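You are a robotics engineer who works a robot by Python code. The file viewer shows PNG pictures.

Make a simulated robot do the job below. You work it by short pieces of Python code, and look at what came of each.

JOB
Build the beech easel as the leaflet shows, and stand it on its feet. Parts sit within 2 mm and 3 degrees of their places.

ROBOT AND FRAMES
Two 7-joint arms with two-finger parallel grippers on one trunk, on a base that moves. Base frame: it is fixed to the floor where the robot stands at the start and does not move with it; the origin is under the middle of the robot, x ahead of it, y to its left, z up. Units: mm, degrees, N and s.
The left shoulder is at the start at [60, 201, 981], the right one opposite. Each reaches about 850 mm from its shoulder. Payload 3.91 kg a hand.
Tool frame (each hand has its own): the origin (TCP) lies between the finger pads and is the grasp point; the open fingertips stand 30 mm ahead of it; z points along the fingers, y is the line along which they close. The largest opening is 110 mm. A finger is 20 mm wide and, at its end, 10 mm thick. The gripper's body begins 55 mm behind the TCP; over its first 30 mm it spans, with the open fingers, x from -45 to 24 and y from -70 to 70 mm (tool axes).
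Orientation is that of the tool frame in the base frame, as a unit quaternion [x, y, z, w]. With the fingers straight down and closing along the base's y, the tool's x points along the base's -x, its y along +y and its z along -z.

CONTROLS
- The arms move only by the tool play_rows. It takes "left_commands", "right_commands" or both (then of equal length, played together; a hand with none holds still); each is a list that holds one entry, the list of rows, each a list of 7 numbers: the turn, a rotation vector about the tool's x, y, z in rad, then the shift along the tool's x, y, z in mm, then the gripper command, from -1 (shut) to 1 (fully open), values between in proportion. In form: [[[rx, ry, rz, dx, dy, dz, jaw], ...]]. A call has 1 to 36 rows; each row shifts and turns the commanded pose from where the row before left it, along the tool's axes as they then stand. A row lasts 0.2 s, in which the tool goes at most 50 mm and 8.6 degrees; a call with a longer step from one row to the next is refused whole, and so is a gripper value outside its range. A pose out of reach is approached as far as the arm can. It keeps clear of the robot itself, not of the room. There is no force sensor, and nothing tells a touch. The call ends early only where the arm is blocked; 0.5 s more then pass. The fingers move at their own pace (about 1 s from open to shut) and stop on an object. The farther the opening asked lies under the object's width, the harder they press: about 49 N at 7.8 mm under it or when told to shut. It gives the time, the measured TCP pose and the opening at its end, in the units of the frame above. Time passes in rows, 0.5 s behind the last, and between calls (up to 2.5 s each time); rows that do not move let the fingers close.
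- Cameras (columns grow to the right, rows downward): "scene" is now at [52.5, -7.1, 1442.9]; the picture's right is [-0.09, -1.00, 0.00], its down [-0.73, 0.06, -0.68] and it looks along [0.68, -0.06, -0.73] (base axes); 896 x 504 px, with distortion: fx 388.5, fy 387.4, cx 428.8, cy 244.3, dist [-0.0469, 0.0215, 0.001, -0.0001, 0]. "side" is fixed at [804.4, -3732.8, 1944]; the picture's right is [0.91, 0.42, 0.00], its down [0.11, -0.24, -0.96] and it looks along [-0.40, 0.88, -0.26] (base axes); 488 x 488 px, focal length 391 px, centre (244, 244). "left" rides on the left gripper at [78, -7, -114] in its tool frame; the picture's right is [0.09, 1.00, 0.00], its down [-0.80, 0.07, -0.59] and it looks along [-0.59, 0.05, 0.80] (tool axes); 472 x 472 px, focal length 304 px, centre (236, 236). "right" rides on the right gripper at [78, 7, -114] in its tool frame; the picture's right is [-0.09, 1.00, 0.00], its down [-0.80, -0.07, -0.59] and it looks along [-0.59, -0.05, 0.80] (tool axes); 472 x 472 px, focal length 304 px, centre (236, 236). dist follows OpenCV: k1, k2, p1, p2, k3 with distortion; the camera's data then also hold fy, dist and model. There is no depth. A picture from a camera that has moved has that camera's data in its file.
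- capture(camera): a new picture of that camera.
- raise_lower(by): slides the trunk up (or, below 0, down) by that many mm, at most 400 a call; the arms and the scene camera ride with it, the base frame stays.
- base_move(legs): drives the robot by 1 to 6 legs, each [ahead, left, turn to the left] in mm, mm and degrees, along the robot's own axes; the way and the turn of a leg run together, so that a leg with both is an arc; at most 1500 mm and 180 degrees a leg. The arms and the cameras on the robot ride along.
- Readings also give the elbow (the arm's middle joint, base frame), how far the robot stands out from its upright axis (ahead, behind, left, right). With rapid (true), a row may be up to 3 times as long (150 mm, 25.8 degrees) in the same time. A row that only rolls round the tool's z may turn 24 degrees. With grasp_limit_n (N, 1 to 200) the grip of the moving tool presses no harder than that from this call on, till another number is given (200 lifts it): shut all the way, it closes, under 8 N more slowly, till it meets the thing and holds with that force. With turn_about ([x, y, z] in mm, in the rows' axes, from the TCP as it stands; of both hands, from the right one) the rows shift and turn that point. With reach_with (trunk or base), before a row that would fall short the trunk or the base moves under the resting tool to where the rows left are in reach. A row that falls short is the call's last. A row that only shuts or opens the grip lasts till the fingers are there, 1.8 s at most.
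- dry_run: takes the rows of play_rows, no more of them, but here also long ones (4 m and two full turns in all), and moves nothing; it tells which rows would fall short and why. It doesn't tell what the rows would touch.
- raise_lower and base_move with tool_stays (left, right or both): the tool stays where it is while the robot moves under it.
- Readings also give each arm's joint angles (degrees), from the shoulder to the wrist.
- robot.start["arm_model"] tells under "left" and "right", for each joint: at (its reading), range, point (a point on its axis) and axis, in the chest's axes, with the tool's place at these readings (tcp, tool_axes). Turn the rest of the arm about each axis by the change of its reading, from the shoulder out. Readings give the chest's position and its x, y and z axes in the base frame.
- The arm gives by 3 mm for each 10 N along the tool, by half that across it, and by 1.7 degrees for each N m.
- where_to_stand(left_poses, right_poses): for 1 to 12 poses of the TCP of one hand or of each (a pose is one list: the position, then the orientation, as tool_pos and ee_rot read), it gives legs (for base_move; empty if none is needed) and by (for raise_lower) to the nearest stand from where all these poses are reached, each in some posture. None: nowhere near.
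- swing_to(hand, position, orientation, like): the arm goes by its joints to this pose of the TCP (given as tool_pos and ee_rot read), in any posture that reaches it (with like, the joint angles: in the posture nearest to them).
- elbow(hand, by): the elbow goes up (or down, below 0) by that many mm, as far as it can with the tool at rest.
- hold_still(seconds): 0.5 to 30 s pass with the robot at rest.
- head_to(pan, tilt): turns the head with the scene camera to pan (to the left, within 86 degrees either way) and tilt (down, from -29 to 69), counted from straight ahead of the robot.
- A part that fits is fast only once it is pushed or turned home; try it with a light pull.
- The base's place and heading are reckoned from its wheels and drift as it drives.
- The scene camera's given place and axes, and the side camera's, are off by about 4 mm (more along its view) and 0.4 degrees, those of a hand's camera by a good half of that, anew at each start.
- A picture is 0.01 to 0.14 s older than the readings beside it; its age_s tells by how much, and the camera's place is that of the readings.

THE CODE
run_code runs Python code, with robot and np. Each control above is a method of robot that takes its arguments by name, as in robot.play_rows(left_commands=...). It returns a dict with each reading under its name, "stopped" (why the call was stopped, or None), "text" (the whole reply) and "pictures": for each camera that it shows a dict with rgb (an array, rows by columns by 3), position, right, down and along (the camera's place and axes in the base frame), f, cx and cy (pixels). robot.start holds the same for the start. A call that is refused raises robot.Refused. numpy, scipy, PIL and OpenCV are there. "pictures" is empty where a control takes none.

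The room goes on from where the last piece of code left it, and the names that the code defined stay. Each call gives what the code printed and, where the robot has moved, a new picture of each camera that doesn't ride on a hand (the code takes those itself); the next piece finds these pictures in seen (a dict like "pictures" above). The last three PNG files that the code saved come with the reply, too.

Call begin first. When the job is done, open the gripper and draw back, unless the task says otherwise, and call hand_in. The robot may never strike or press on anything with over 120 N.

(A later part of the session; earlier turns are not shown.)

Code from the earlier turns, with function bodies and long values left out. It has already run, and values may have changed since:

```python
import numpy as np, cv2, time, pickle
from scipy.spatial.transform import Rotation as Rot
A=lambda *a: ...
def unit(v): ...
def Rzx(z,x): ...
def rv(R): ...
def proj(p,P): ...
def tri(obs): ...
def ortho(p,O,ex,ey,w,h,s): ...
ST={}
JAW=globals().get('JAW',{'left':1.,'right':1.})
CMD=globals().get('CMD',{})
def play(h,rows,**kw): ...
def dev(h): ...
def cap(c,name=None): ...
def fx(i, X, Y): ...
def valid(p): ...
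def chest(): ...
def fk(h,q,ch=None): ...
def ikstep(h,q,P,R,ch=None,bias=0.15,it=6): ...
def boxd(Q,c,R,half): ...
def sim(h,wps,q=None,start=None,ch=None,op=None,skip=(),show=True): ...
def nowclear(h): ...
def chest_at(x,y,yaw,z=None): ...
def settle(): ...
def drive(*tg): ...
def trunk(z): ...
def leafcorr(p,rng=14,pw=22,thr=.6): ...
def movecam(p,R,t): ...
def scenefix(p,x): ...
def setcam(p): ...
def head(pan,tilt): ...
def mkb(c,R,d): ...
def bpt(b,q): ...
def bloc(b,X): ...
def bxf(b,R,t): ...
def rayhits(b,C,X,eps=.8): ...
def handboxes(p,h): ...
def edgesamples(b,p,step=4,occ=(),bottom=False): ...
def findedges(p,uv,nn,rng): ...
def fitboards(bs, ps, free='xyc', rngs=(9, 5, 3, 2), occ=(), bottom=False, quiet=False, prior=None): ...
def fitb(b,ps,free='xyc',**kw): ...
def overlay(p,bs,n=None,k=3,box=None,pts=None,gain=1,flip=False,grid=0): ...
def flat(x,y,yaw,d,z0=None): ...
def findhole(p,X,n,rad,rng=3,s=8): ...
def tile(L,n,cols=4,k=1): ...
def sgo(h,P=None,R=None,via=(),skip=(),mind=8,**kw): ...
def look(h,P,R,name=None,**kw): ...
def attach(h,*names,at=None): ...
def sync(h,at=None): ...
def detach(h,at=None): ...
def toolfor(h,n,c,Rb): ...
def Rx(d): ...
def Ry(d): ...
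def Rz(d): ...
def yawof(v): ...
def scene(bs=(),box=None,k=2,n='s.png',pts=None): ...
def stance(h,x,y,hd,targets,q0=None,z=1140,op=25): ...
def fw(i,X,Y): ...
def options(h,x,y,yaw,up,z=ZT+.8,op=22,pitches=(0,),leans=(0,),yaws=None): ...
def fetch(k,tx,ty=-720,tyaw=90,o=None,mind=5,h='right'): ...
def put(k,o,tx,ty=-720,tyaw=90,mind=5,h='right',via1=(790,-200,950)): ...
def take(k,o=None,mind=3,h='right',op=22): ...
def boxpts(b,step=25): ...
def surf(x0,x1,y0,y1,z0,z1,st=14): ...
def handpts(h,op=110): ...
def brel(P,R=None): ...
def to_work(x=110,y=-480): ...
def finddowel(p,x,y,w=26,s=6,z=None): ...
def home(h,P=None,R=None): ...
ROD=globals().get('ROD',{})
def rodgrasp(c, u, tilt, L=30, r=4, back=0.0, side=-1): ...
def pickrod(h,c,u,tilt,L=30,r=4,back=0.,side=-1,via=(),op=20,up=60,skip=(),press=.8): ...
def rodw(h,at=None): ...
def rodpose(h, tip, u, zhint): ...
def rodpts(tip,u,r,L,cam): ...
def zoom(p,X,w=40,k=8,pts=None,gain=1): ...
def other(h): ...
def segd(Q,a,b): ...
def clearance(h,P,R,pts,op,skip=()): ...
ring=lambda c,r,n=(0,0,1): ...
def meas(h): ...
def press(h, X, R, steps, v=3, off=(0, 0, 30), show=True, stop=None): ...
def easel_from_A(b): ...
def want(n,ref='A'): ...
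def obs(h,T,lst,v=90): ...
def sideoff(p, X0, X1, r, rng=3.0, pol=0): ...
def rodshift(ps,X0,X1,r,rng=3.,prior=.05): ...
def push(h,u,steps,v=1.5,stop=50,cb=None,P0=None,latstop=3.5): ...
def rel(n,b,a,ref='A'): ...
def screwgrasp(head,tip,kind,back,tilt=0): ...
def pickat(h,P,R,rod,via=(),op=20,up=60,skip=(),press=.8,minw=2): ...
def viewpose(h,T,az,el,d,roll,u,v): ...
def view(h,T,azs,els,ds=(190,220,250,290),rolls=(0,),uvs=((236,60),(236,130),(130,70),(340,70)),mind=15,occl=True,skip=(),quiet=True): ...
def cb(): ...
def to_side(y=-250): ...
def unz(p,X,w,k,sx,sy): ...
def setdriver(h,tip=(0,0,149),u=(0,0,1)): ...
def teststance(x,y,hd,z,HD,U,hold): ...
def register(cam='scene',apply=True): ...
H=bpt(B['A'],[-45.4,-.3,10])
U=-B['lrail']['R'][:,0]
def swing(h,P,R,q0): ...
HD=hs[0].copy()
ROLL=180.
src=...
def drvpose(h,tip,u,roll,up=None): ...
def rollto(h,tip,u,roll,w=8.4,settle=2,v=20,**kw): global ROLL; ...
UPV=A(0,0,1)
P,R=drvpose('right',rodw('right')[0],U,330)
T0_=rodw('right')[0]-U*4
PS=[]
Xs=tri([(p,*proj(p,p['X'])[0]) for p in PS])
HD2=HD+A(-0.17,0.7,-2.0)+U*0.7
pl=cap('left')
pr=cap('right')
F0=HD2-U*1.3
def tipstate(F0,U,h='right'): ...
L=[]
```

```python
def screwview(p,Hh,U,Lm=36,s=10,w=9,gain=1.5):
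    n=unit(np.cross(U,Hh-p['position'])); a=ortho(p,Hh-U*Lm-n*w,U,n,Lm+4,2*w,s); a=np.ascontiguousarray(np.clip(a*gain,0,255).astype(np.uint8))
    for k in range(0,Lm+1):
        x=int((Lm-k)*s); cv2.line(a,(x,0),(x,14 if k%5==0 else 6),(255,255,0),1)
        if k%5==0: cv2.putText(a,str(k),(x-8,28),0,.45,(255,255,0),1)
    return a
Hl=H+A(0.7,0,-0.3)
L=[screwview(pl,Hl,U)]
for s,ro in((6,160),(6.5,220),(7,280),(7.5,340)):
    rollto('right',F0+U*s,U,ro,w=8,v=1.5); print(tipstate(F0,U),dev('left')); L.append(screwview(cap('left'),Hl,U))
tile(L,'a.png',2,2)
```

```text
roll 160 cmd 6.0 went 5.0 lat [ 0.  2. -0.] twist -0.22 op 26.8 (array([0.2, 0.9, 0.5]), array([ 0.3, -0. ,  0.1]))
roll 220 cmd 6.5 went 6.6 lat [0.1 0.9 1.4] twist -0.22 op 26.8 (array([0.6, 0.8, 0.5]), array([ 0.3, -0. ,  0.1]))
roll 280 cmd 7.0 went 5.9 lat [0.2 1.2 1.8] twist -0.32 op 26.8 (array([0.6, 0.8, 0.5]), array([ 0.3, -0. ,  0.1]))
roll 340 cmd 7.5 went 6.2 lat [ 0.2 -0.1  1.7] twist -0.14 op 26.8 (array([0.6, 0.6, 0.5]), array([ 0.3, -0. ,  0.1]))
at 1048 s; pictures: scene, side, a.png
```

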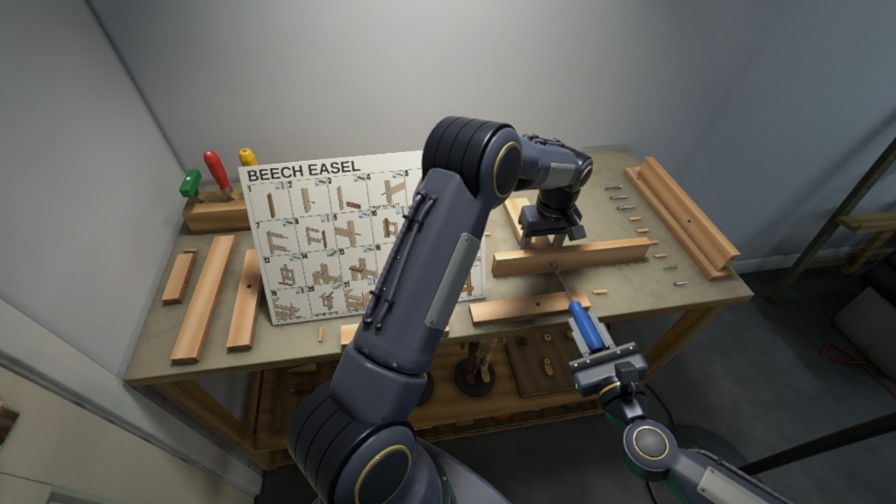

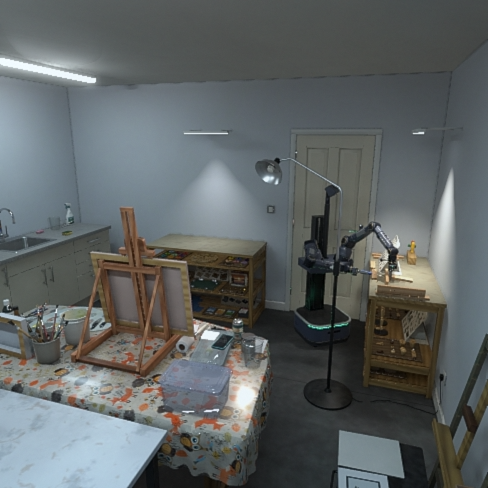

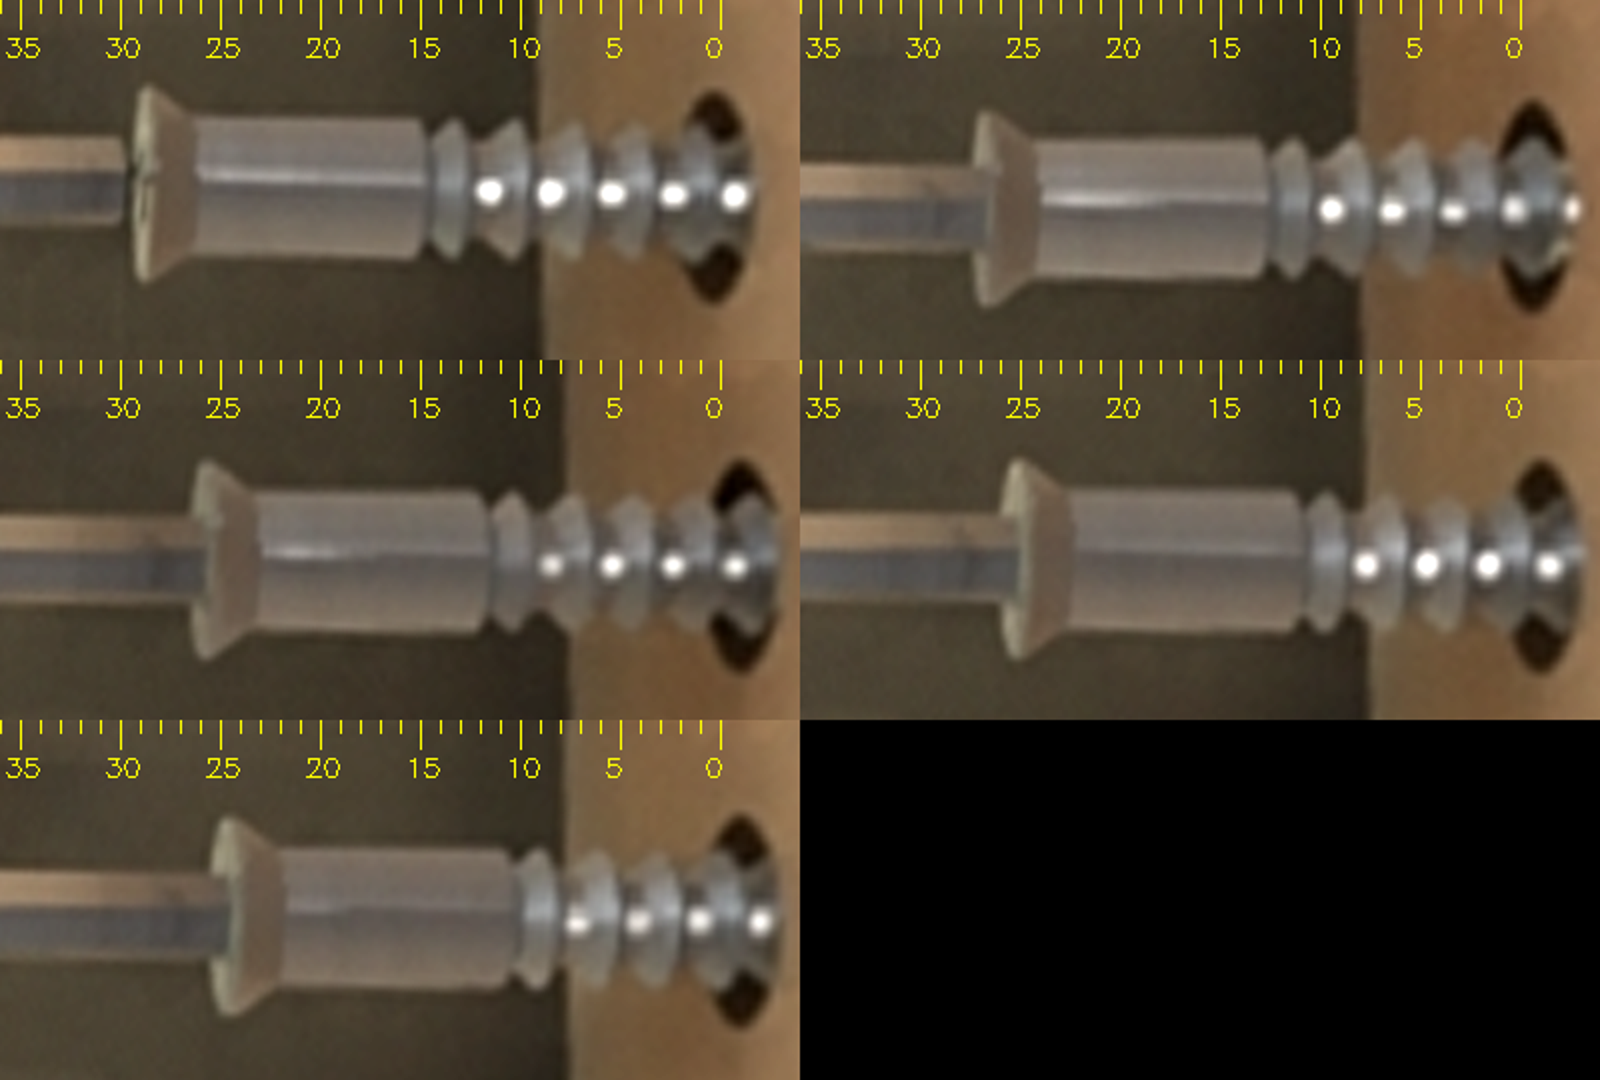

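```python
F0=F0+U*2.7+A(0,0.3,1.4)
rollto('right',F0+U*2,U,338,v=2,settle=0); rollto('right',F0-U*4,U,338,v=2); print(tipstate(F0,U))
L=[screwview(cap('left'),Hl,U)]
rollto('right',F0-U*4,U,38); rollto('right',F0-U*1.5,U,38,v=2); print(tipstate(F0,U))
pl=cap('left'); pr=cap('right')
tile(L+[screwview(pl,Hl,U),zoom(pr,F0,16,6,gain=1.6)],'a.png',2,2)
```

```text
roll 338 cmd -4.0 went -2.7 lat [-0.   0.1 -0.1] twist 0.18 op 26.8
roll 38 cmd -1.5 went -0.7 lat [-0.1 -0.  -1.1] twist 0.22 op 26.8
at 1059 s; pictures: scene, side, a.png
```

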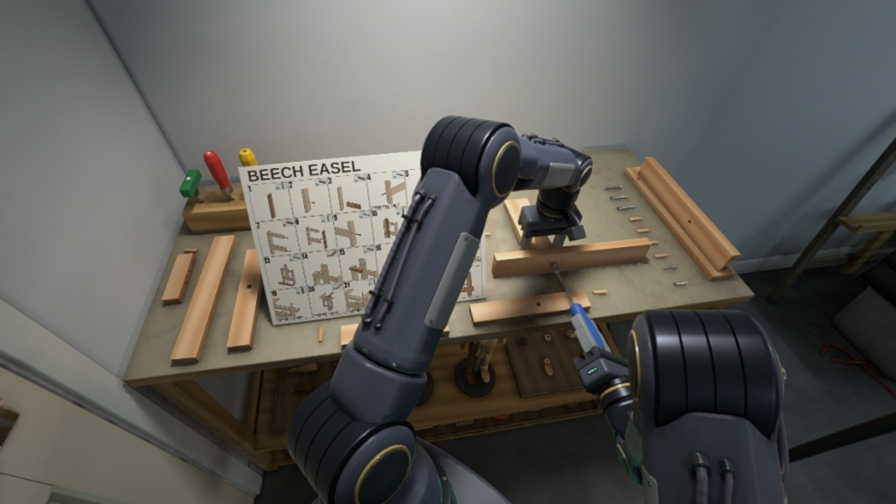

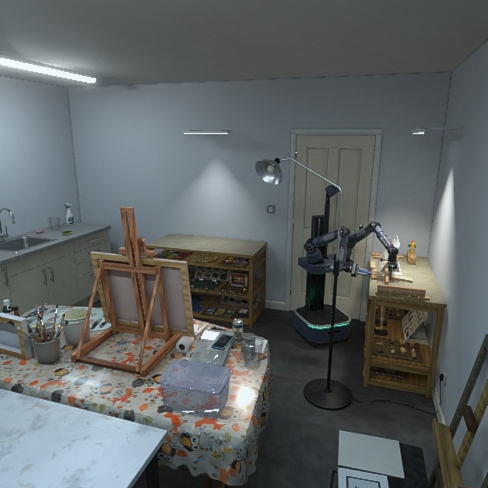

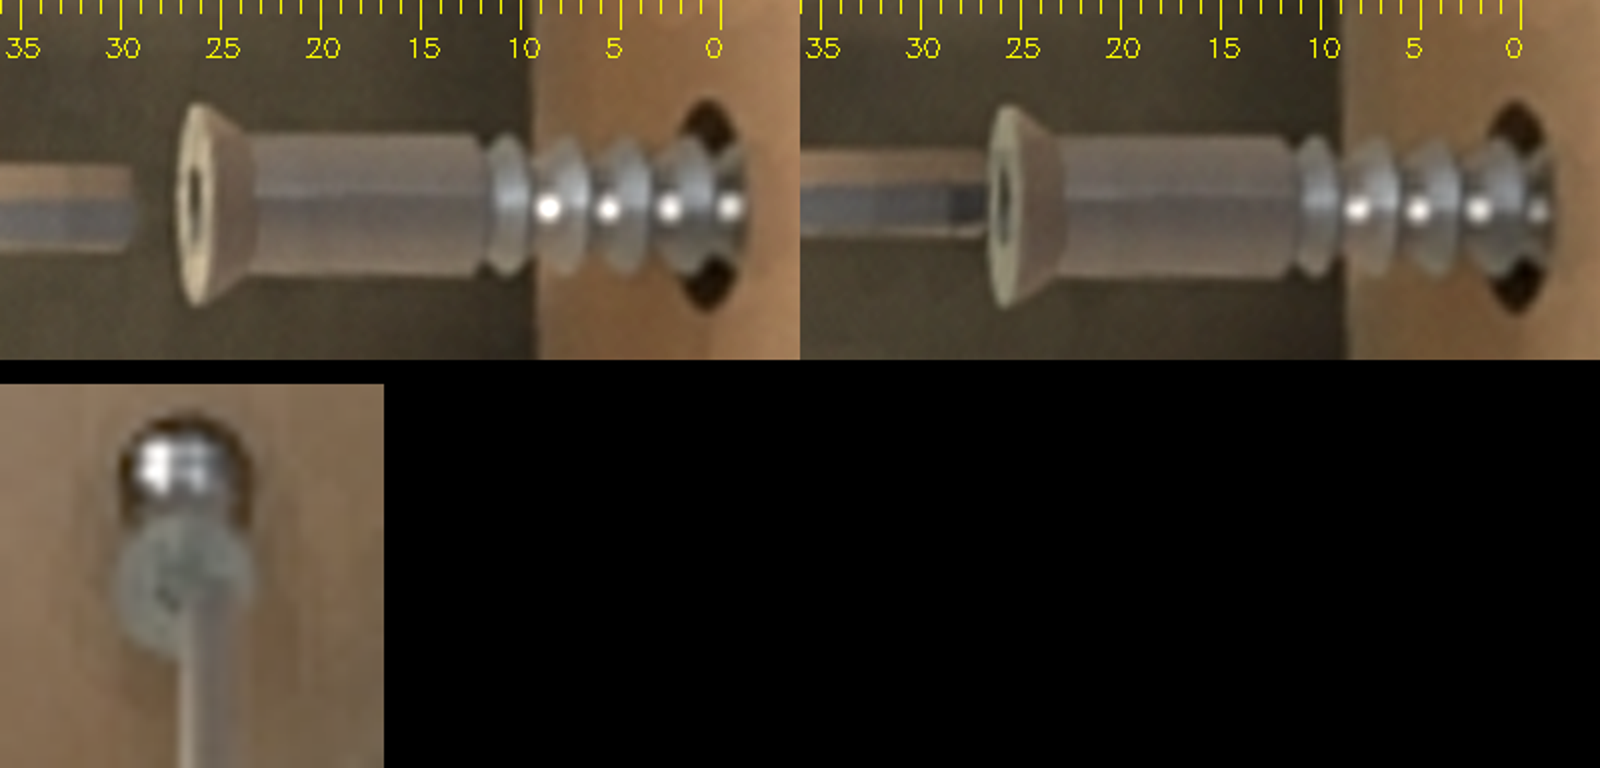

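```python
F0=F0+A(0,0.3,2.2)
rollto('right',F0-U*2.5,U,38,v=2); print(tipstate(F0,U))
pl=cap('left'); pr=cap('right')
tile([screwview(pl,Hl,U),zoom(pr,F0,16,6,gain=1.6)],'a.png',2,2)
```

```text
roll 38 cmd -2.5 went -1.2 lat [-0.   1.3 -0.5] twist 0.37 op 26.8
at 1060 s; pictures: scene, side, a.png
```

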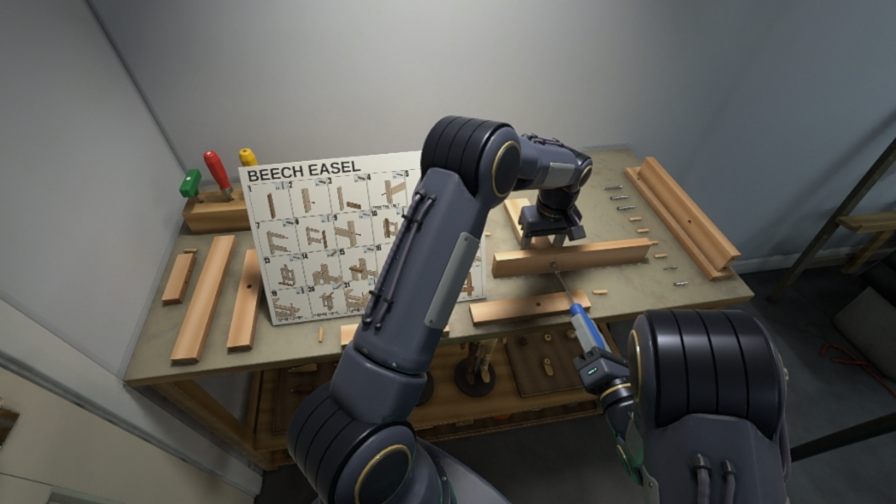

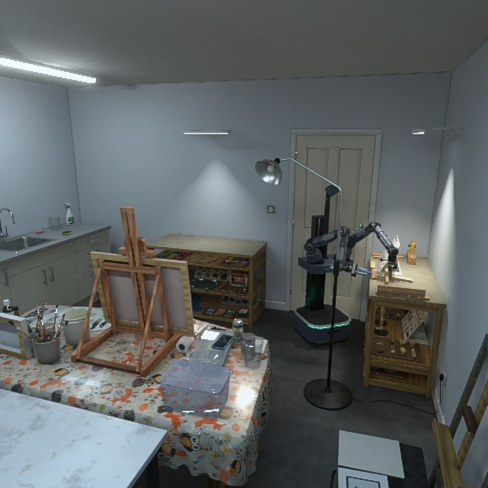

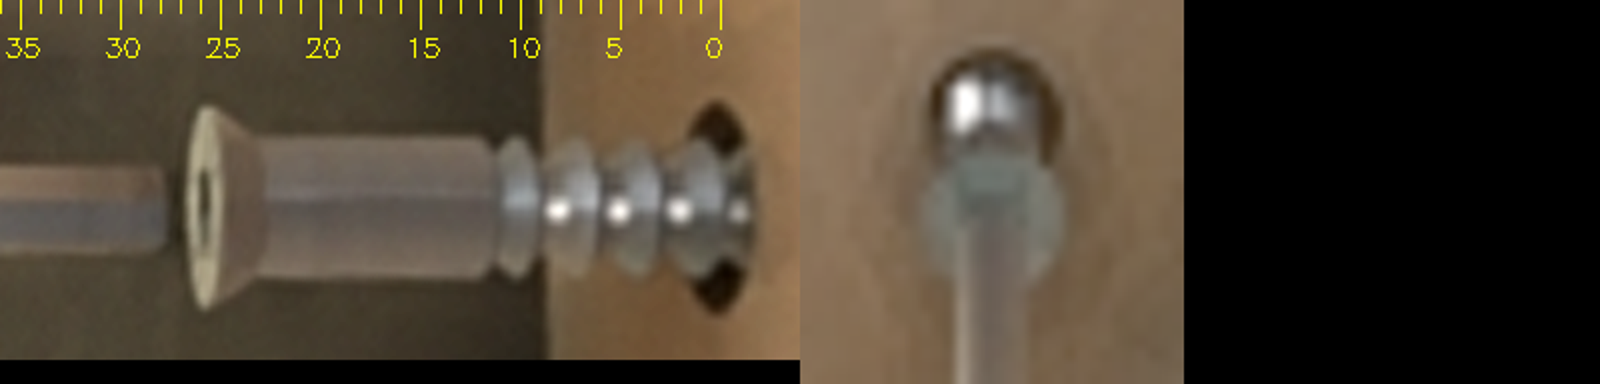

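```python
def stroke(r0=38,r1=338,pitch=3.,dep=3.,pre=1.5,cb=None):
    global F0
    adv=pitch*(r1-r0)/360; h='right'
    rollto(h,F0+U*2.5,U,r0,v=2); a=tipstate(F0,U)
    rollto(h,F0+U*(dep+pre+adv*60/(r1-r0)),U,r0+60,w=6); b=tipstate(F0,U)
    rollto(h,F0+U*(dep+pre+adv),U,r1); c=tipstate(F0,U); print(a,'|',b,'|',c,sep='\n')
    F0=F0+U*adv
    rollto(h,F0+U*2,U,r1-2,v=2,settle=0); rollto(h,F0-U*4,U,r1-2,v=2,settle=0)
    rollto(h,F0-U*4,U,r0,settle=0); rollto(h,F0-U*2.5,U,r0,v=2)
L=[]
for i in range(2):
    stroke(); pl=cap('left'); pr=cap('right'); L+=[screwview(pl,Hl,U),zoom(pr,F0,15,6,gain=1.6)]
tile(L,'a.png',2,2)
```

```text
roll 38 cmd 2.5 went 3.6 lat [0.  1.1 0.1] twist 0.21 op 26.8
|
roll 98 cmd 5.0 went 5.2 lat [0.  0.7 0.3] twist 0.00 op 26.8
|
roll 338 cmd 7.0 went 8.1 lat [-0.1  0.6 -0.9] twist -0.06 op 26.8
roll 38 cmd 2.5 went 1.6 lat [0.1 0.8 1.3] twist 0.21 op 26.8
|
roll 98 cmd 5.0 went 5.6 lat [ 0.   1.5 -0.2] twist -0.36 op 26.8
|
roll 338 cmd 7.0 went 7.9 lat [-0.1  1.1 -1.5] twist -0.47 op 26.8
at 1100 s; pictures: scene, side, a.png
```

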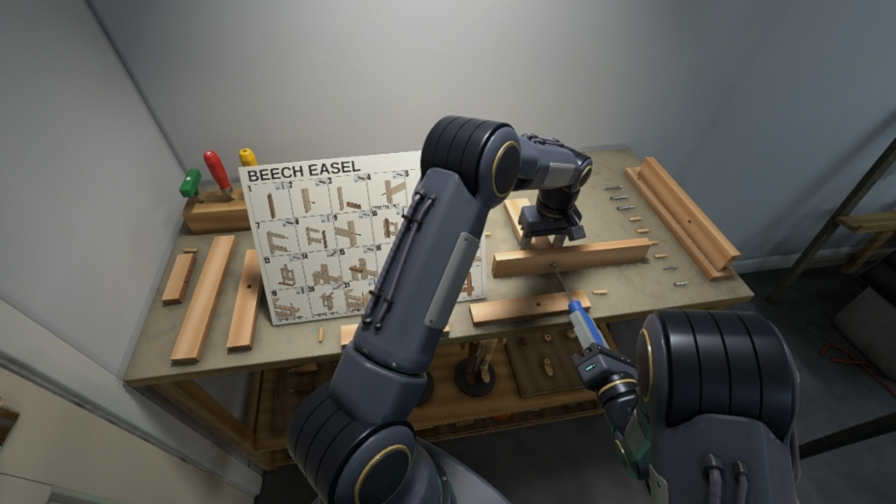

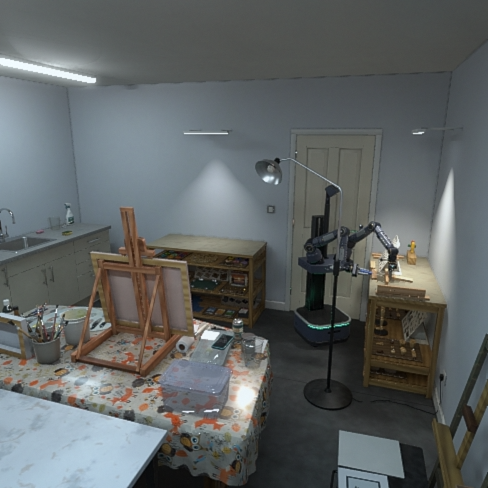

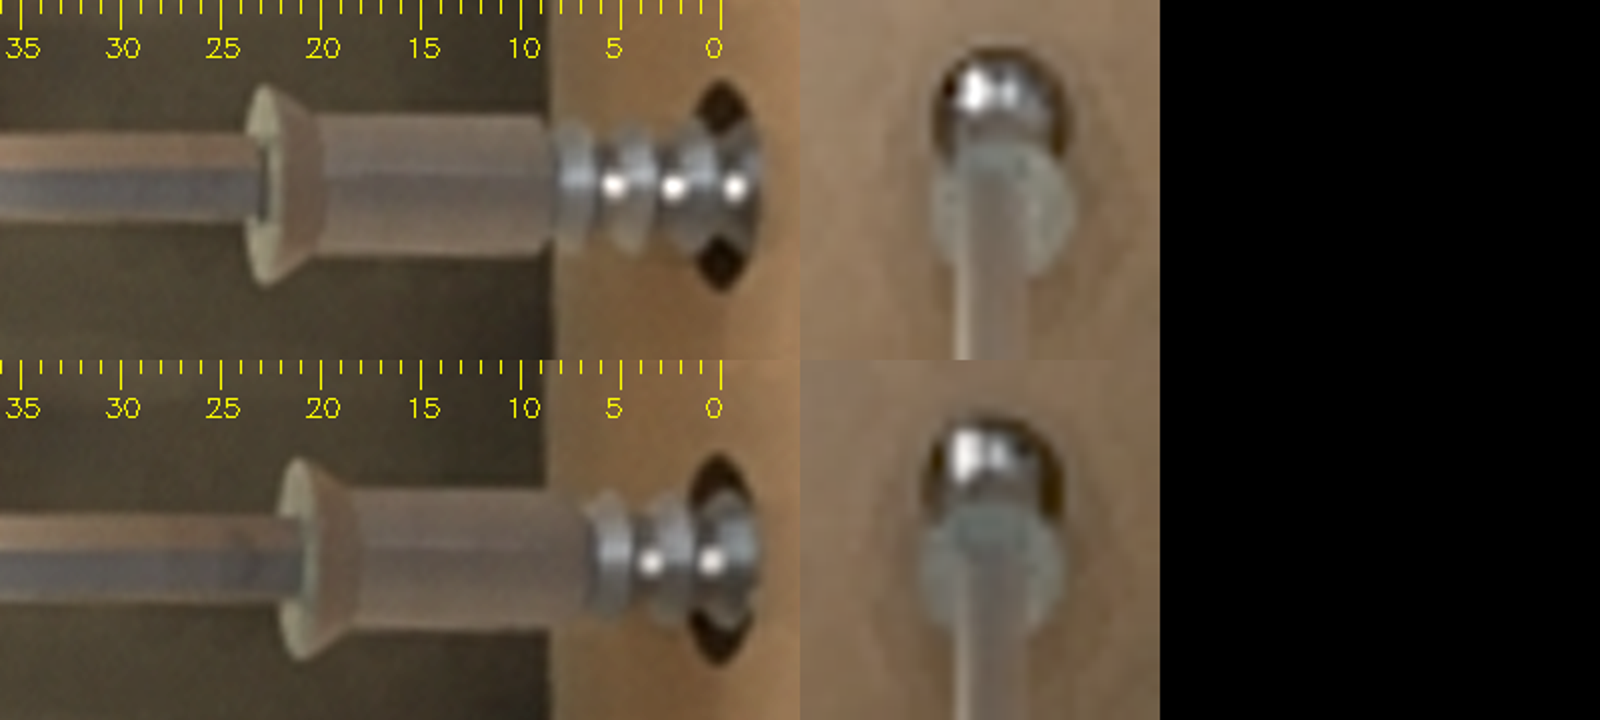

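```python
print(tipstate(F0,U))
for s in(-6,-10,-7):
    rollto('right',F0+U*s,U,38,v=3); print(tipstate(F0,U),dev('right'),dev('left'))
pl=cap('left'); pr=cap('right'); tile([screwview(pl,Hl,U),zoom(pr,F0,15,6,gain=1.6,pts=rodw('right',pr['right_pose'])[0][None])],'a.png',2,2)
print(ST['right_joint angles'],ST['chest position'])
```

```text
roll 38 cmd -2.5 went -0.2 lat [-0.1  0.8 -0.9] twist 0.43 op 26.8
roll 38 cmd -6.0 went -2.6 lat [-0.   1.5 -0.5] twist 0.38 op 26.8 (array([ 2.6,  0.4, -0.4]), array([0.5, 0.1, 0.3])) (array([0.3, 0.3, 0. ]), array([-0.1,  0.3, -0. ]))
roll 38 cmd -10.0 went -5.1 lat [0.  1.2 0.1] twist 0.36 op 26.8 (array([ 4.8,  0.1, -0.3]), array([0.5, 0.1, 0.3])) (array([0.3, 0.3, 0. ]), array([-0.1,  0.3, -0. ]))
roll 38 cmd -7.0 went -3.9 lat [0.1 1.2 0.7] twist 0.39 op 26.8 (array([3.2, 1.4, 0.3]), array([0.5, 0.1, 0.3])) (array([0.3, 0.3, 0. ]), array([-0.1,  0.3, -0. ]))
[-46.5, 74.5, -33.6, 114.8, -21.9, -85.1, -125.1] [11.6, -121.3, 999.2]
at 1102 s; pictures: scene, side, a.png
```

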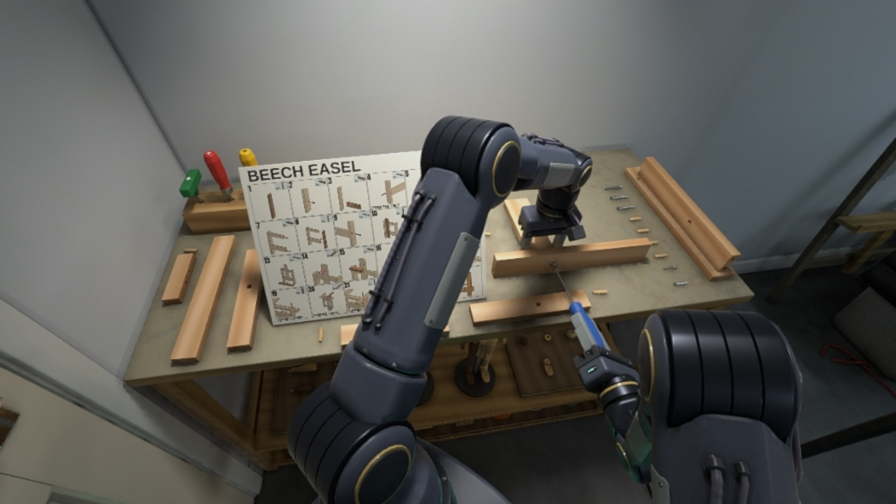

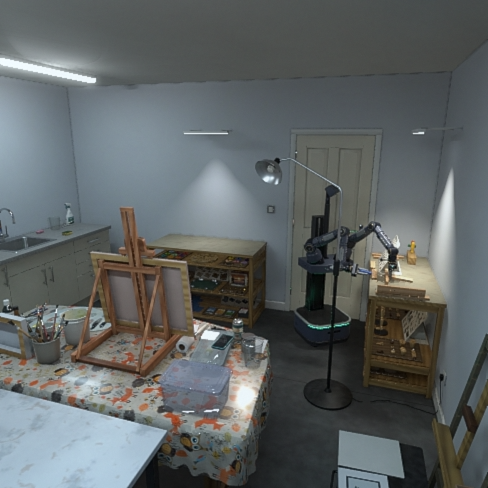

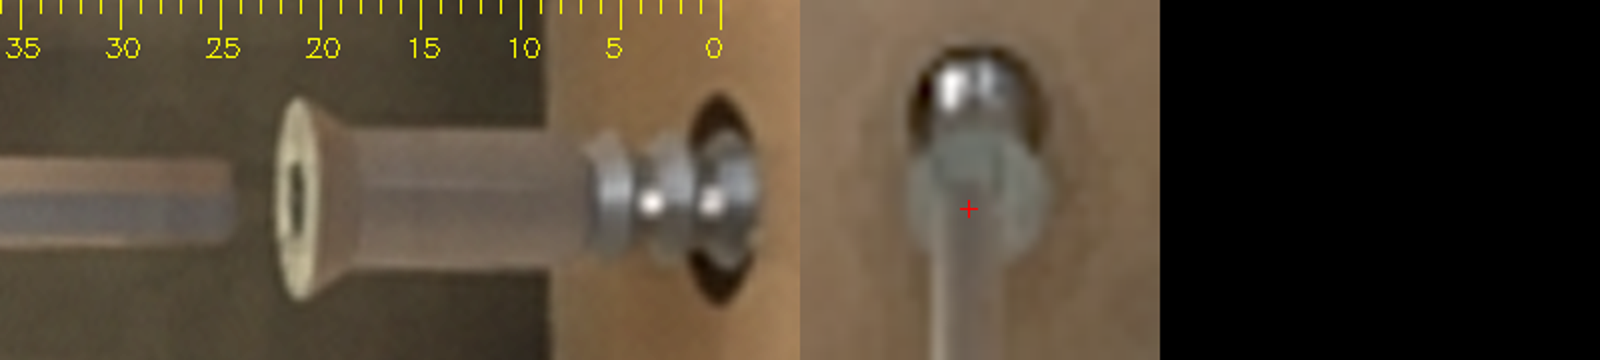

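```python
src='''
def mdev(h):
    Pm,Rm=meas(h); P,R=CMD[h]; return np.r_[Pm-P,Rot.from_matrix(Rm@R.T).as_rotvec()]
def anchor(h,ds,k=.85):
    d=np.mean(ds,0)*k; P,R=CMD[h]; CMD[h]=(P+d[:3],Rot.from_rotvec(d[3:]).as_matrix()@R); return np.r_[d[:3],np.degrees(d[3:])].round(2)
def tipstate(F0,U,h='right',short=False):
    Pm,Rm=meas(h); t,u=rodw(h,(Pm,Rm)); e=t-F0; s=e@U; sc=(rodw(h)[0]-F0)@U; tw=rv(Rm@CMD[h][1].T)@U
    global LAST; LAST=dict(s=s,sc=sc,lat=e-s*U,tw=tw)
    return '[r%d c%.1f w%.1f lat%s tw%.2f]'%(ROLL,sc,s,(e-s*U).round(1),tw)
def stroke(r0=38,r1=338,pitch=3.,dep=3.,pre=2.,h='right',back=None):
    global F0
    adv=pitch*(r1-r0)/360; o=[]
    rollto(h,F0+U*2.5,U,r0,v=2,settle=1); o.append(tipstate(F0,U))
    rollto(h,F0+U*(dep+pre+adv*60/(r1-r0)),U,r0+60,w=6,settle=1); o.append(tipstate(F0,U)); s1=LAST['s']
    rollto(h,F0+U*(dep+pre+adv),U,r1); o.append(tipstate(F0,U)); s2=LAST['s']; tw=LAST['tw']
    F0=F0+U*adv
    rollto(h,F0+U*dep,U,r1-2+tw,v=2,settle=1); rollto(h,F0-U*6,U,r1-2+tw,v=2.5,settle=1); o.append(tipstate(F0,U))
    assert LAST['s']<-2.5,o
    r0=r0 if back is None else back
    rollto(h,F0-U*6,U,r0); ds=[mdev(h)]; rollto(h,F0-U*4.5,U,r0); ds.append(mdev(h)); a=anchor(h,ds)
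    rollto(h,F0-U*2.5,U,r0,v=2); print(*o,'anch',a)
    return s1,s2,tw
'''
open('lib15.py','w').write(src); exec(src)
ds=[mdev('right')]; rollto('right',F0-U*9,U,38); ds.append(mdev('right')); rollto('right',F0-U*8,U,38); ds.append(mdev('right'))
t_old=rodw('right')[0]; print(anchor('right',ds,1)); e=rodw('right')[0]-t_old; F0=F0+(e-(e@U)*U)-U*0.6; print(e,F0)
rollto('right',F0-U*2.5,U,38,v=2)
L=[]
for i in range(3):
    pl=cap('left'); pr=cap('right'); L+=[screwview(pl,Hl,U),zoom(pr,F0,15,6,gain=1.6)]
    if i<2: stroke()
tile(L,'a.png',2,2)
```

```text
[3.36 0.72 0.13 0.41 0.06 0.16]
[ 3.357  1.229 -0.051] [ 514.666 -450.377  832.47 ]
[r38 c2.5 w2.0 lat[-0.1 -1.  -0.5] tw-0.16] [r98 c5.5 w5.1 lat[-0.1 -0.  -0.9] tw-0.20] [r338 c7.5 w7.3 lat[-0.1  0.1 -1.5] tw-0.56] [r335 c-6.0 w-5.0 lat[ 0.  -0.5  0.2] tw0.23] anch [ 1.75 -0.37 -0.01  0.2  -0.02 -0.12]
[r38 c2.5 w1.8 lat[-0.1 -0.1 -1.2] tw-0.37] [r98 c5.5 w4.0 lat[-0.   0.4 -0.5] tw-0.74] [r338 c7.5 w5.5 lat[-0.2 -0.7 -1.5] tw-0.45] [r335 c-6.0 w-5.7 lat[-0.  -0.3 -0.1] tw0.01] anch [ 1.18  0.68  0.14 -0.06 -0.13 -0.03]
at 1147 s; pictures: scene, side, a.png
```

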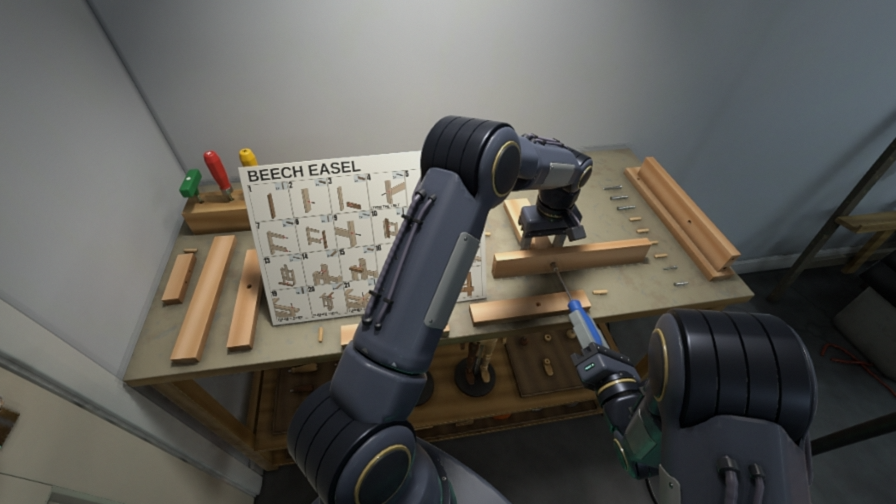

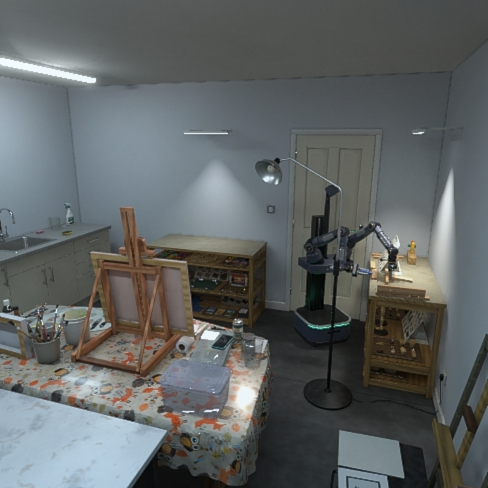

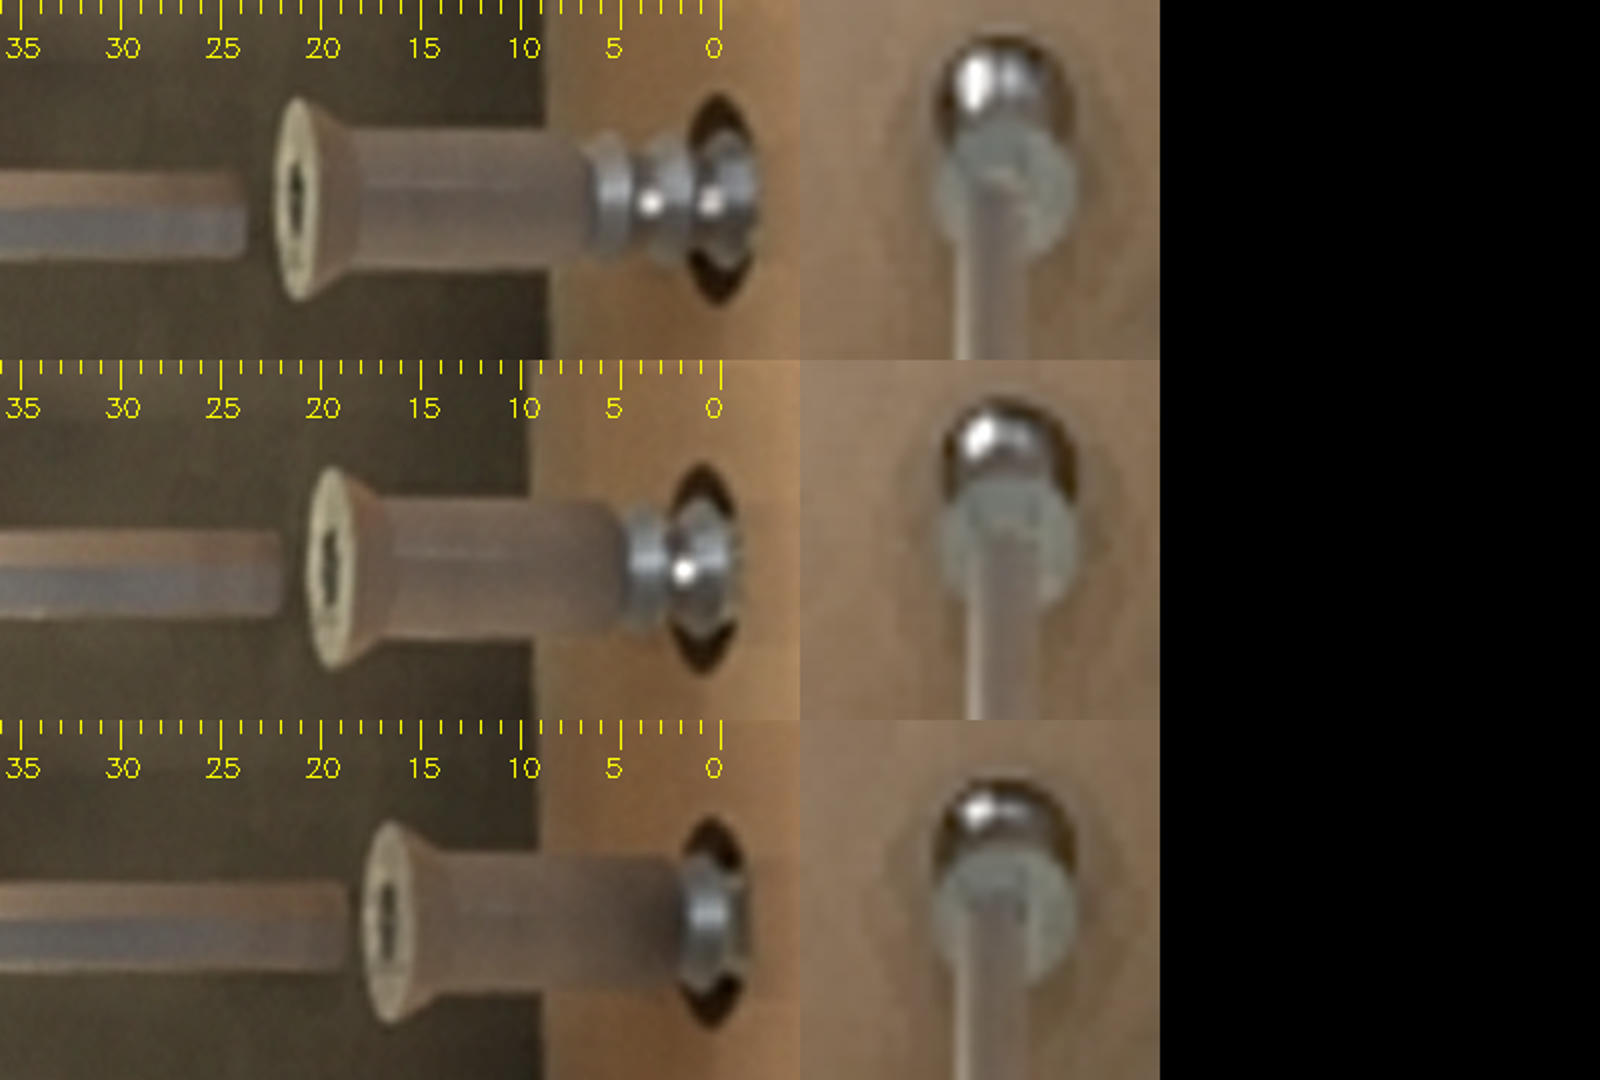

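```python
F0=F0+A(0,-0.5,-0.3)
L=[]
for i in range(5):
    stroke(); pl=cap('left'); pr=cap('right'); L+=[np.hstack([screwview(pl,Hl,U,Lm=22),zoom(pr,F0,15,6,gain=1.6)])]
tile(L,'a.png',2,2)
```

```text
[r38 c2.5 w1.6 lat[ 0.1 -0.5  1.5] tw-0.41] [r98 c5.5 w4.1 lat[-0.2 -0.5 -1.8] tw-0.84] [r338 c7.5 w5.4 lat[-0.1  0.7 -0.9] tw-0.92] [r335 c-6.0 w-5.4 lat[-0.1 -0.9 -1. ] tw0.06] anch [ 0.72 -0.38 -0.42  0.08  0.1  -0.1 ]
[r38 c2.5 w1.7 lat[-0.1 -0.4 -1. ] tw-0.28] [r98 c5.5 w3.5 lat[-0.1  0.8 -0.9] tw-0.80] [r338 c7.5 w6.0 lat[-0.1  0.2 -1.5] tw-1.13] [r334 c-6.0 w-5.0 lat[-0.2 -0.6 -1.7] tw0.18] anch [ 0.62  0.21 -0.5  -0.06  0.03  0.09]
[r38 c2.5 w2.0 lat[ 0.1 -0.2  1.1] tw-0.08] [r98 c5.5 w4.5 lat[-0.1  0.1 -1.2] tw-1.22] [r338 c7.5 w6.8 lat[-0.   0.8 -0.4] tw-1.23] [r334 c-6.0 w-4.6 lat[ 0.1 -0.4  1.1] tw0.29] anch [ 0.92 -0.41  0.12  0.37 -0.13  0.09]
[r38 c2.5 w2.1 lat[-0.   0.2 -0.5] tw-0.46] [r98 c5.5 w4.0 lat[-0.1  0.5 -1.2] tw-1.37] [r338 c7.5 w6.8 lat[-0.1  1.3 -1.6] tw-1.52] [r334 c-6.0 w-5.0 lat[ 0.1 -0.1  0.6] tw0.09] anch [ 1.6   0.21 -0.46 -0.02  0.09 -0.02]
[r38 c2.5 w1.5 lat[-0.   0.6 -0.5] tw-0.33] [r98 c5.5 w3.3 lat[-0.1 -0.  -1.5] tw-1.52] [r338 c7.5 w6.0 lat[-0.   1.  -0.4] tw-1.67] [r334 c-6.0 w-4.3 lat[-0.1 -1.  -0.5] tw0.04] anch [ 1.76  0.42  0.33  0.18 -0.03 -0.3 ]
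at 1253 s; pictures: scene, side, a.png
```

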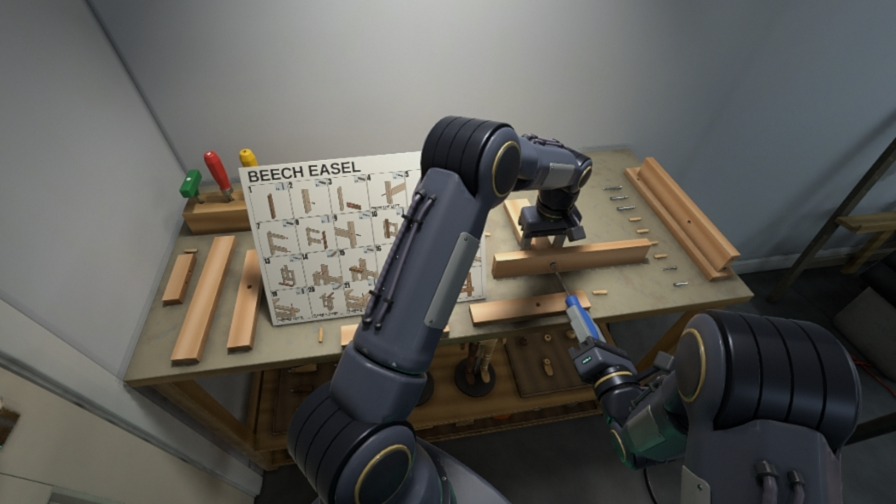

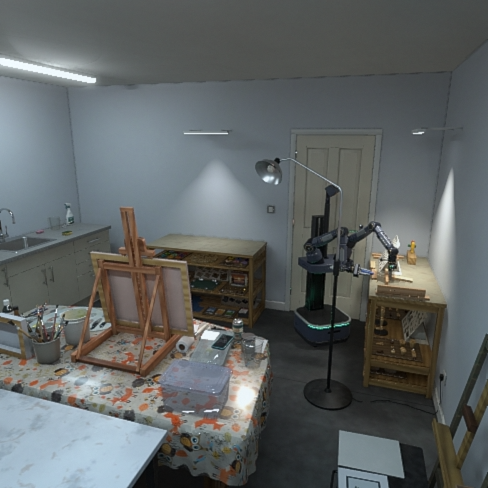

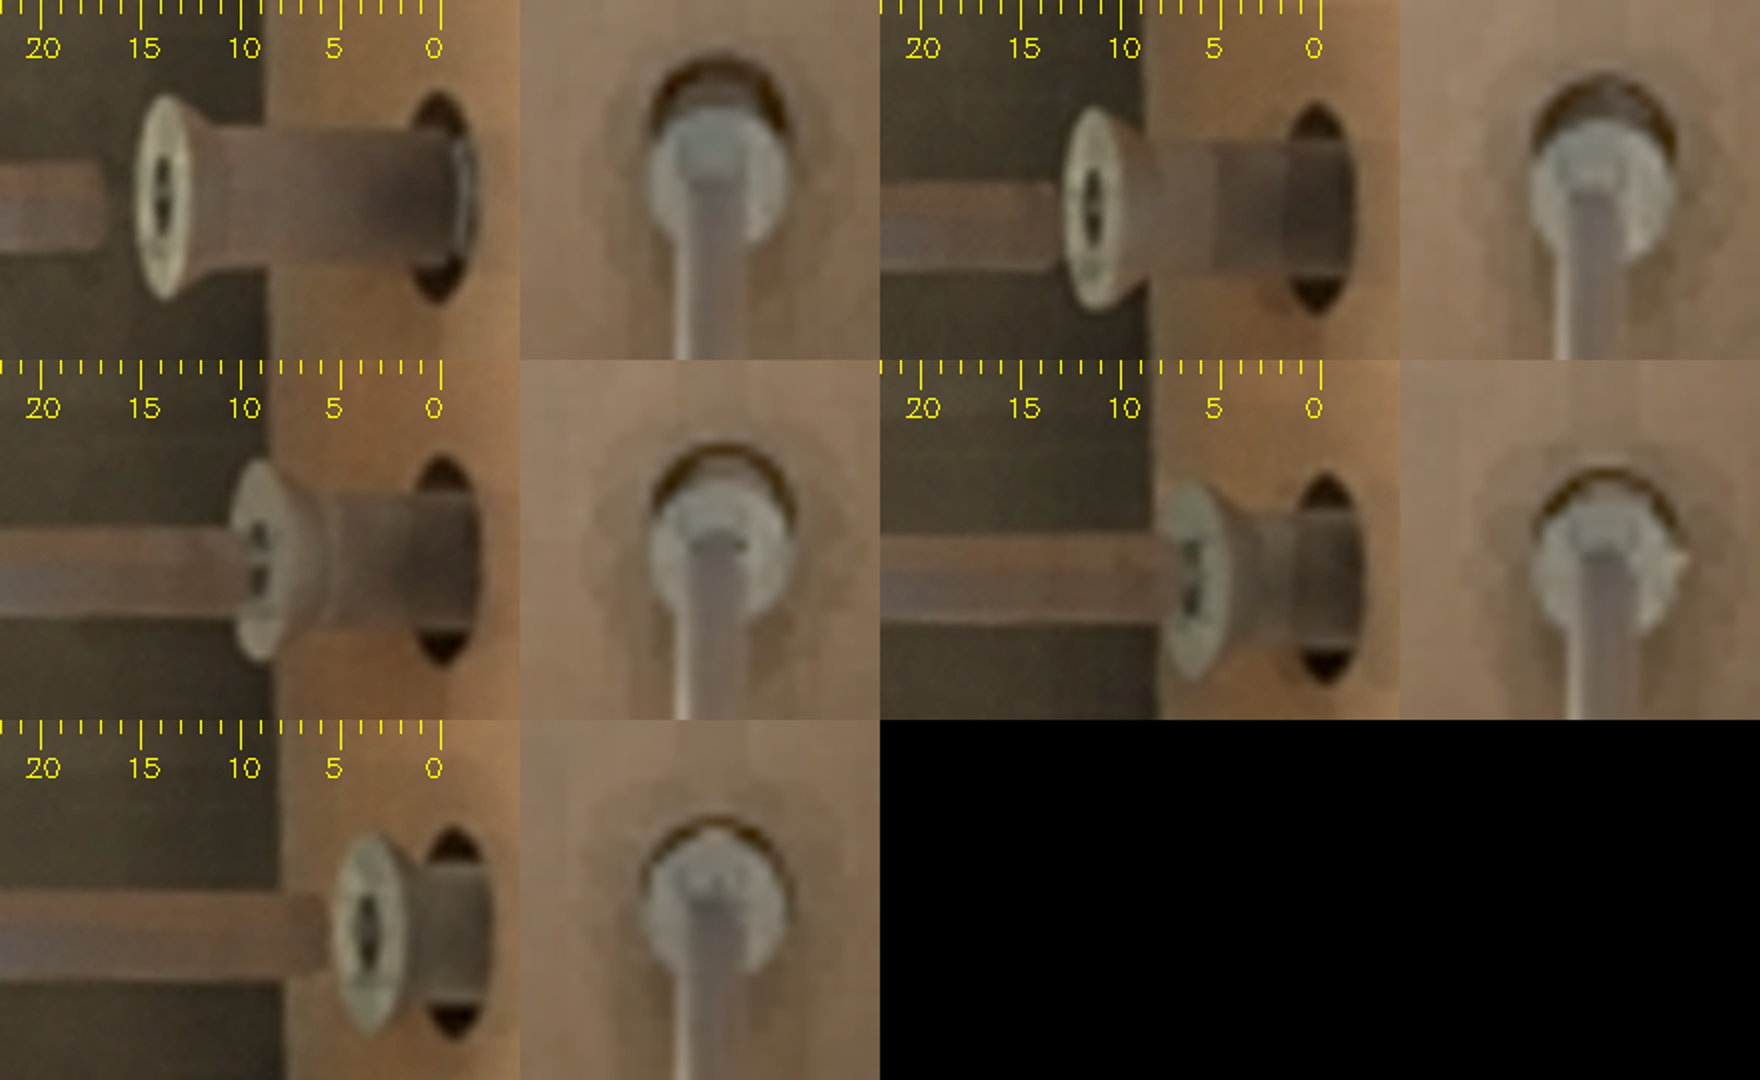

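```python
stroke(); L=[]
pl=cap('left'); L.append(screwview(pl,Hl,U,Lm=12))
rollto('right',F0+U*2.5,U,38,v=2,settle=1); print(tipstate(F0,U))
for ro in range(68,339,30):
    rollto('right',F0+U*(5+min(1.8,(ro-38)/120)),U,ro,w=5); print(tipstate(F0,U),dev('left'),ST['right_opening']); L.append(screwview(cap('left'),Hl,U,Lm=12))
    if LAST['tw']<-2.6 or ro>=248: break
tile(L,'a.png',5,2)
```

```text
[r38 c2.5 w0.9 lat[-0.1  0.1 -0.7] tw-0.38] [r98 c5.5 w3.1 lat[-0.   0.3 -0.4] tw-1.76] [r338 c7.5 w5.1 lat[-0.1  0.9 -1.2] tw-2.01] [r333 c-6.0 w-6.0 lat[-0.1 -1.1 -1. ] tw0.03] anch [ 0.24  0.05 -0.39 -0.02  0.12  0.04]
[r38 c2.5 w1.5 lat[-0.  -0.4  0. ] tw-0.29]
[r68 c5.2 w2.5 lat[ 0.  -0.3  0.4] tw0.36] (array([4. , 1.2, 0.3]), array([-0. ,  0. ,  0.3])) 26.8
[r98 c5.5 w4.7 lat[0.1 1.  0.3] tw-1.55] (array([ 2.2,  1.5, -0.3]), array([1.2, 0. , 0.2])) 26.5
[r128 c5.7 w4.2 lat[0.  0.4 0. ] tw-1.80] (array([ 2. ,  1.5, -0.3]), array([ 1.4, -0.1,  0.2])) 26.5
[r158 c6.0 w4.9 lat[-0.   0.9 -0.7] tw-1.64] (array([ 2.1,  1.5, -0.4]), array([1.4, 0. , 0.1])) 26.5
[r188 c6.2 w4.2 lat[-0.1  1.4 -1.5] tw-1.57] (array([ 1.8,  1.3, -0.3]), array([1.2, 0. , 0.1])) 26.6
[r218 c6.5 w4.4 lat[-0.1  1.  -1.4] tw-1.74] (array([1.4, 1.5, 0.1]), array([ 1.3, -0.1,  0.2])) 26.6
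[r248 c6.7 w4.6 lat[-0.   0.5 -0.4] tw-1.74] (array([1.3, 1.5, 0. ]), array([1. , 0. , 0.2])) 26.6
at 1290 s; pictures: scene, side, a.png
```

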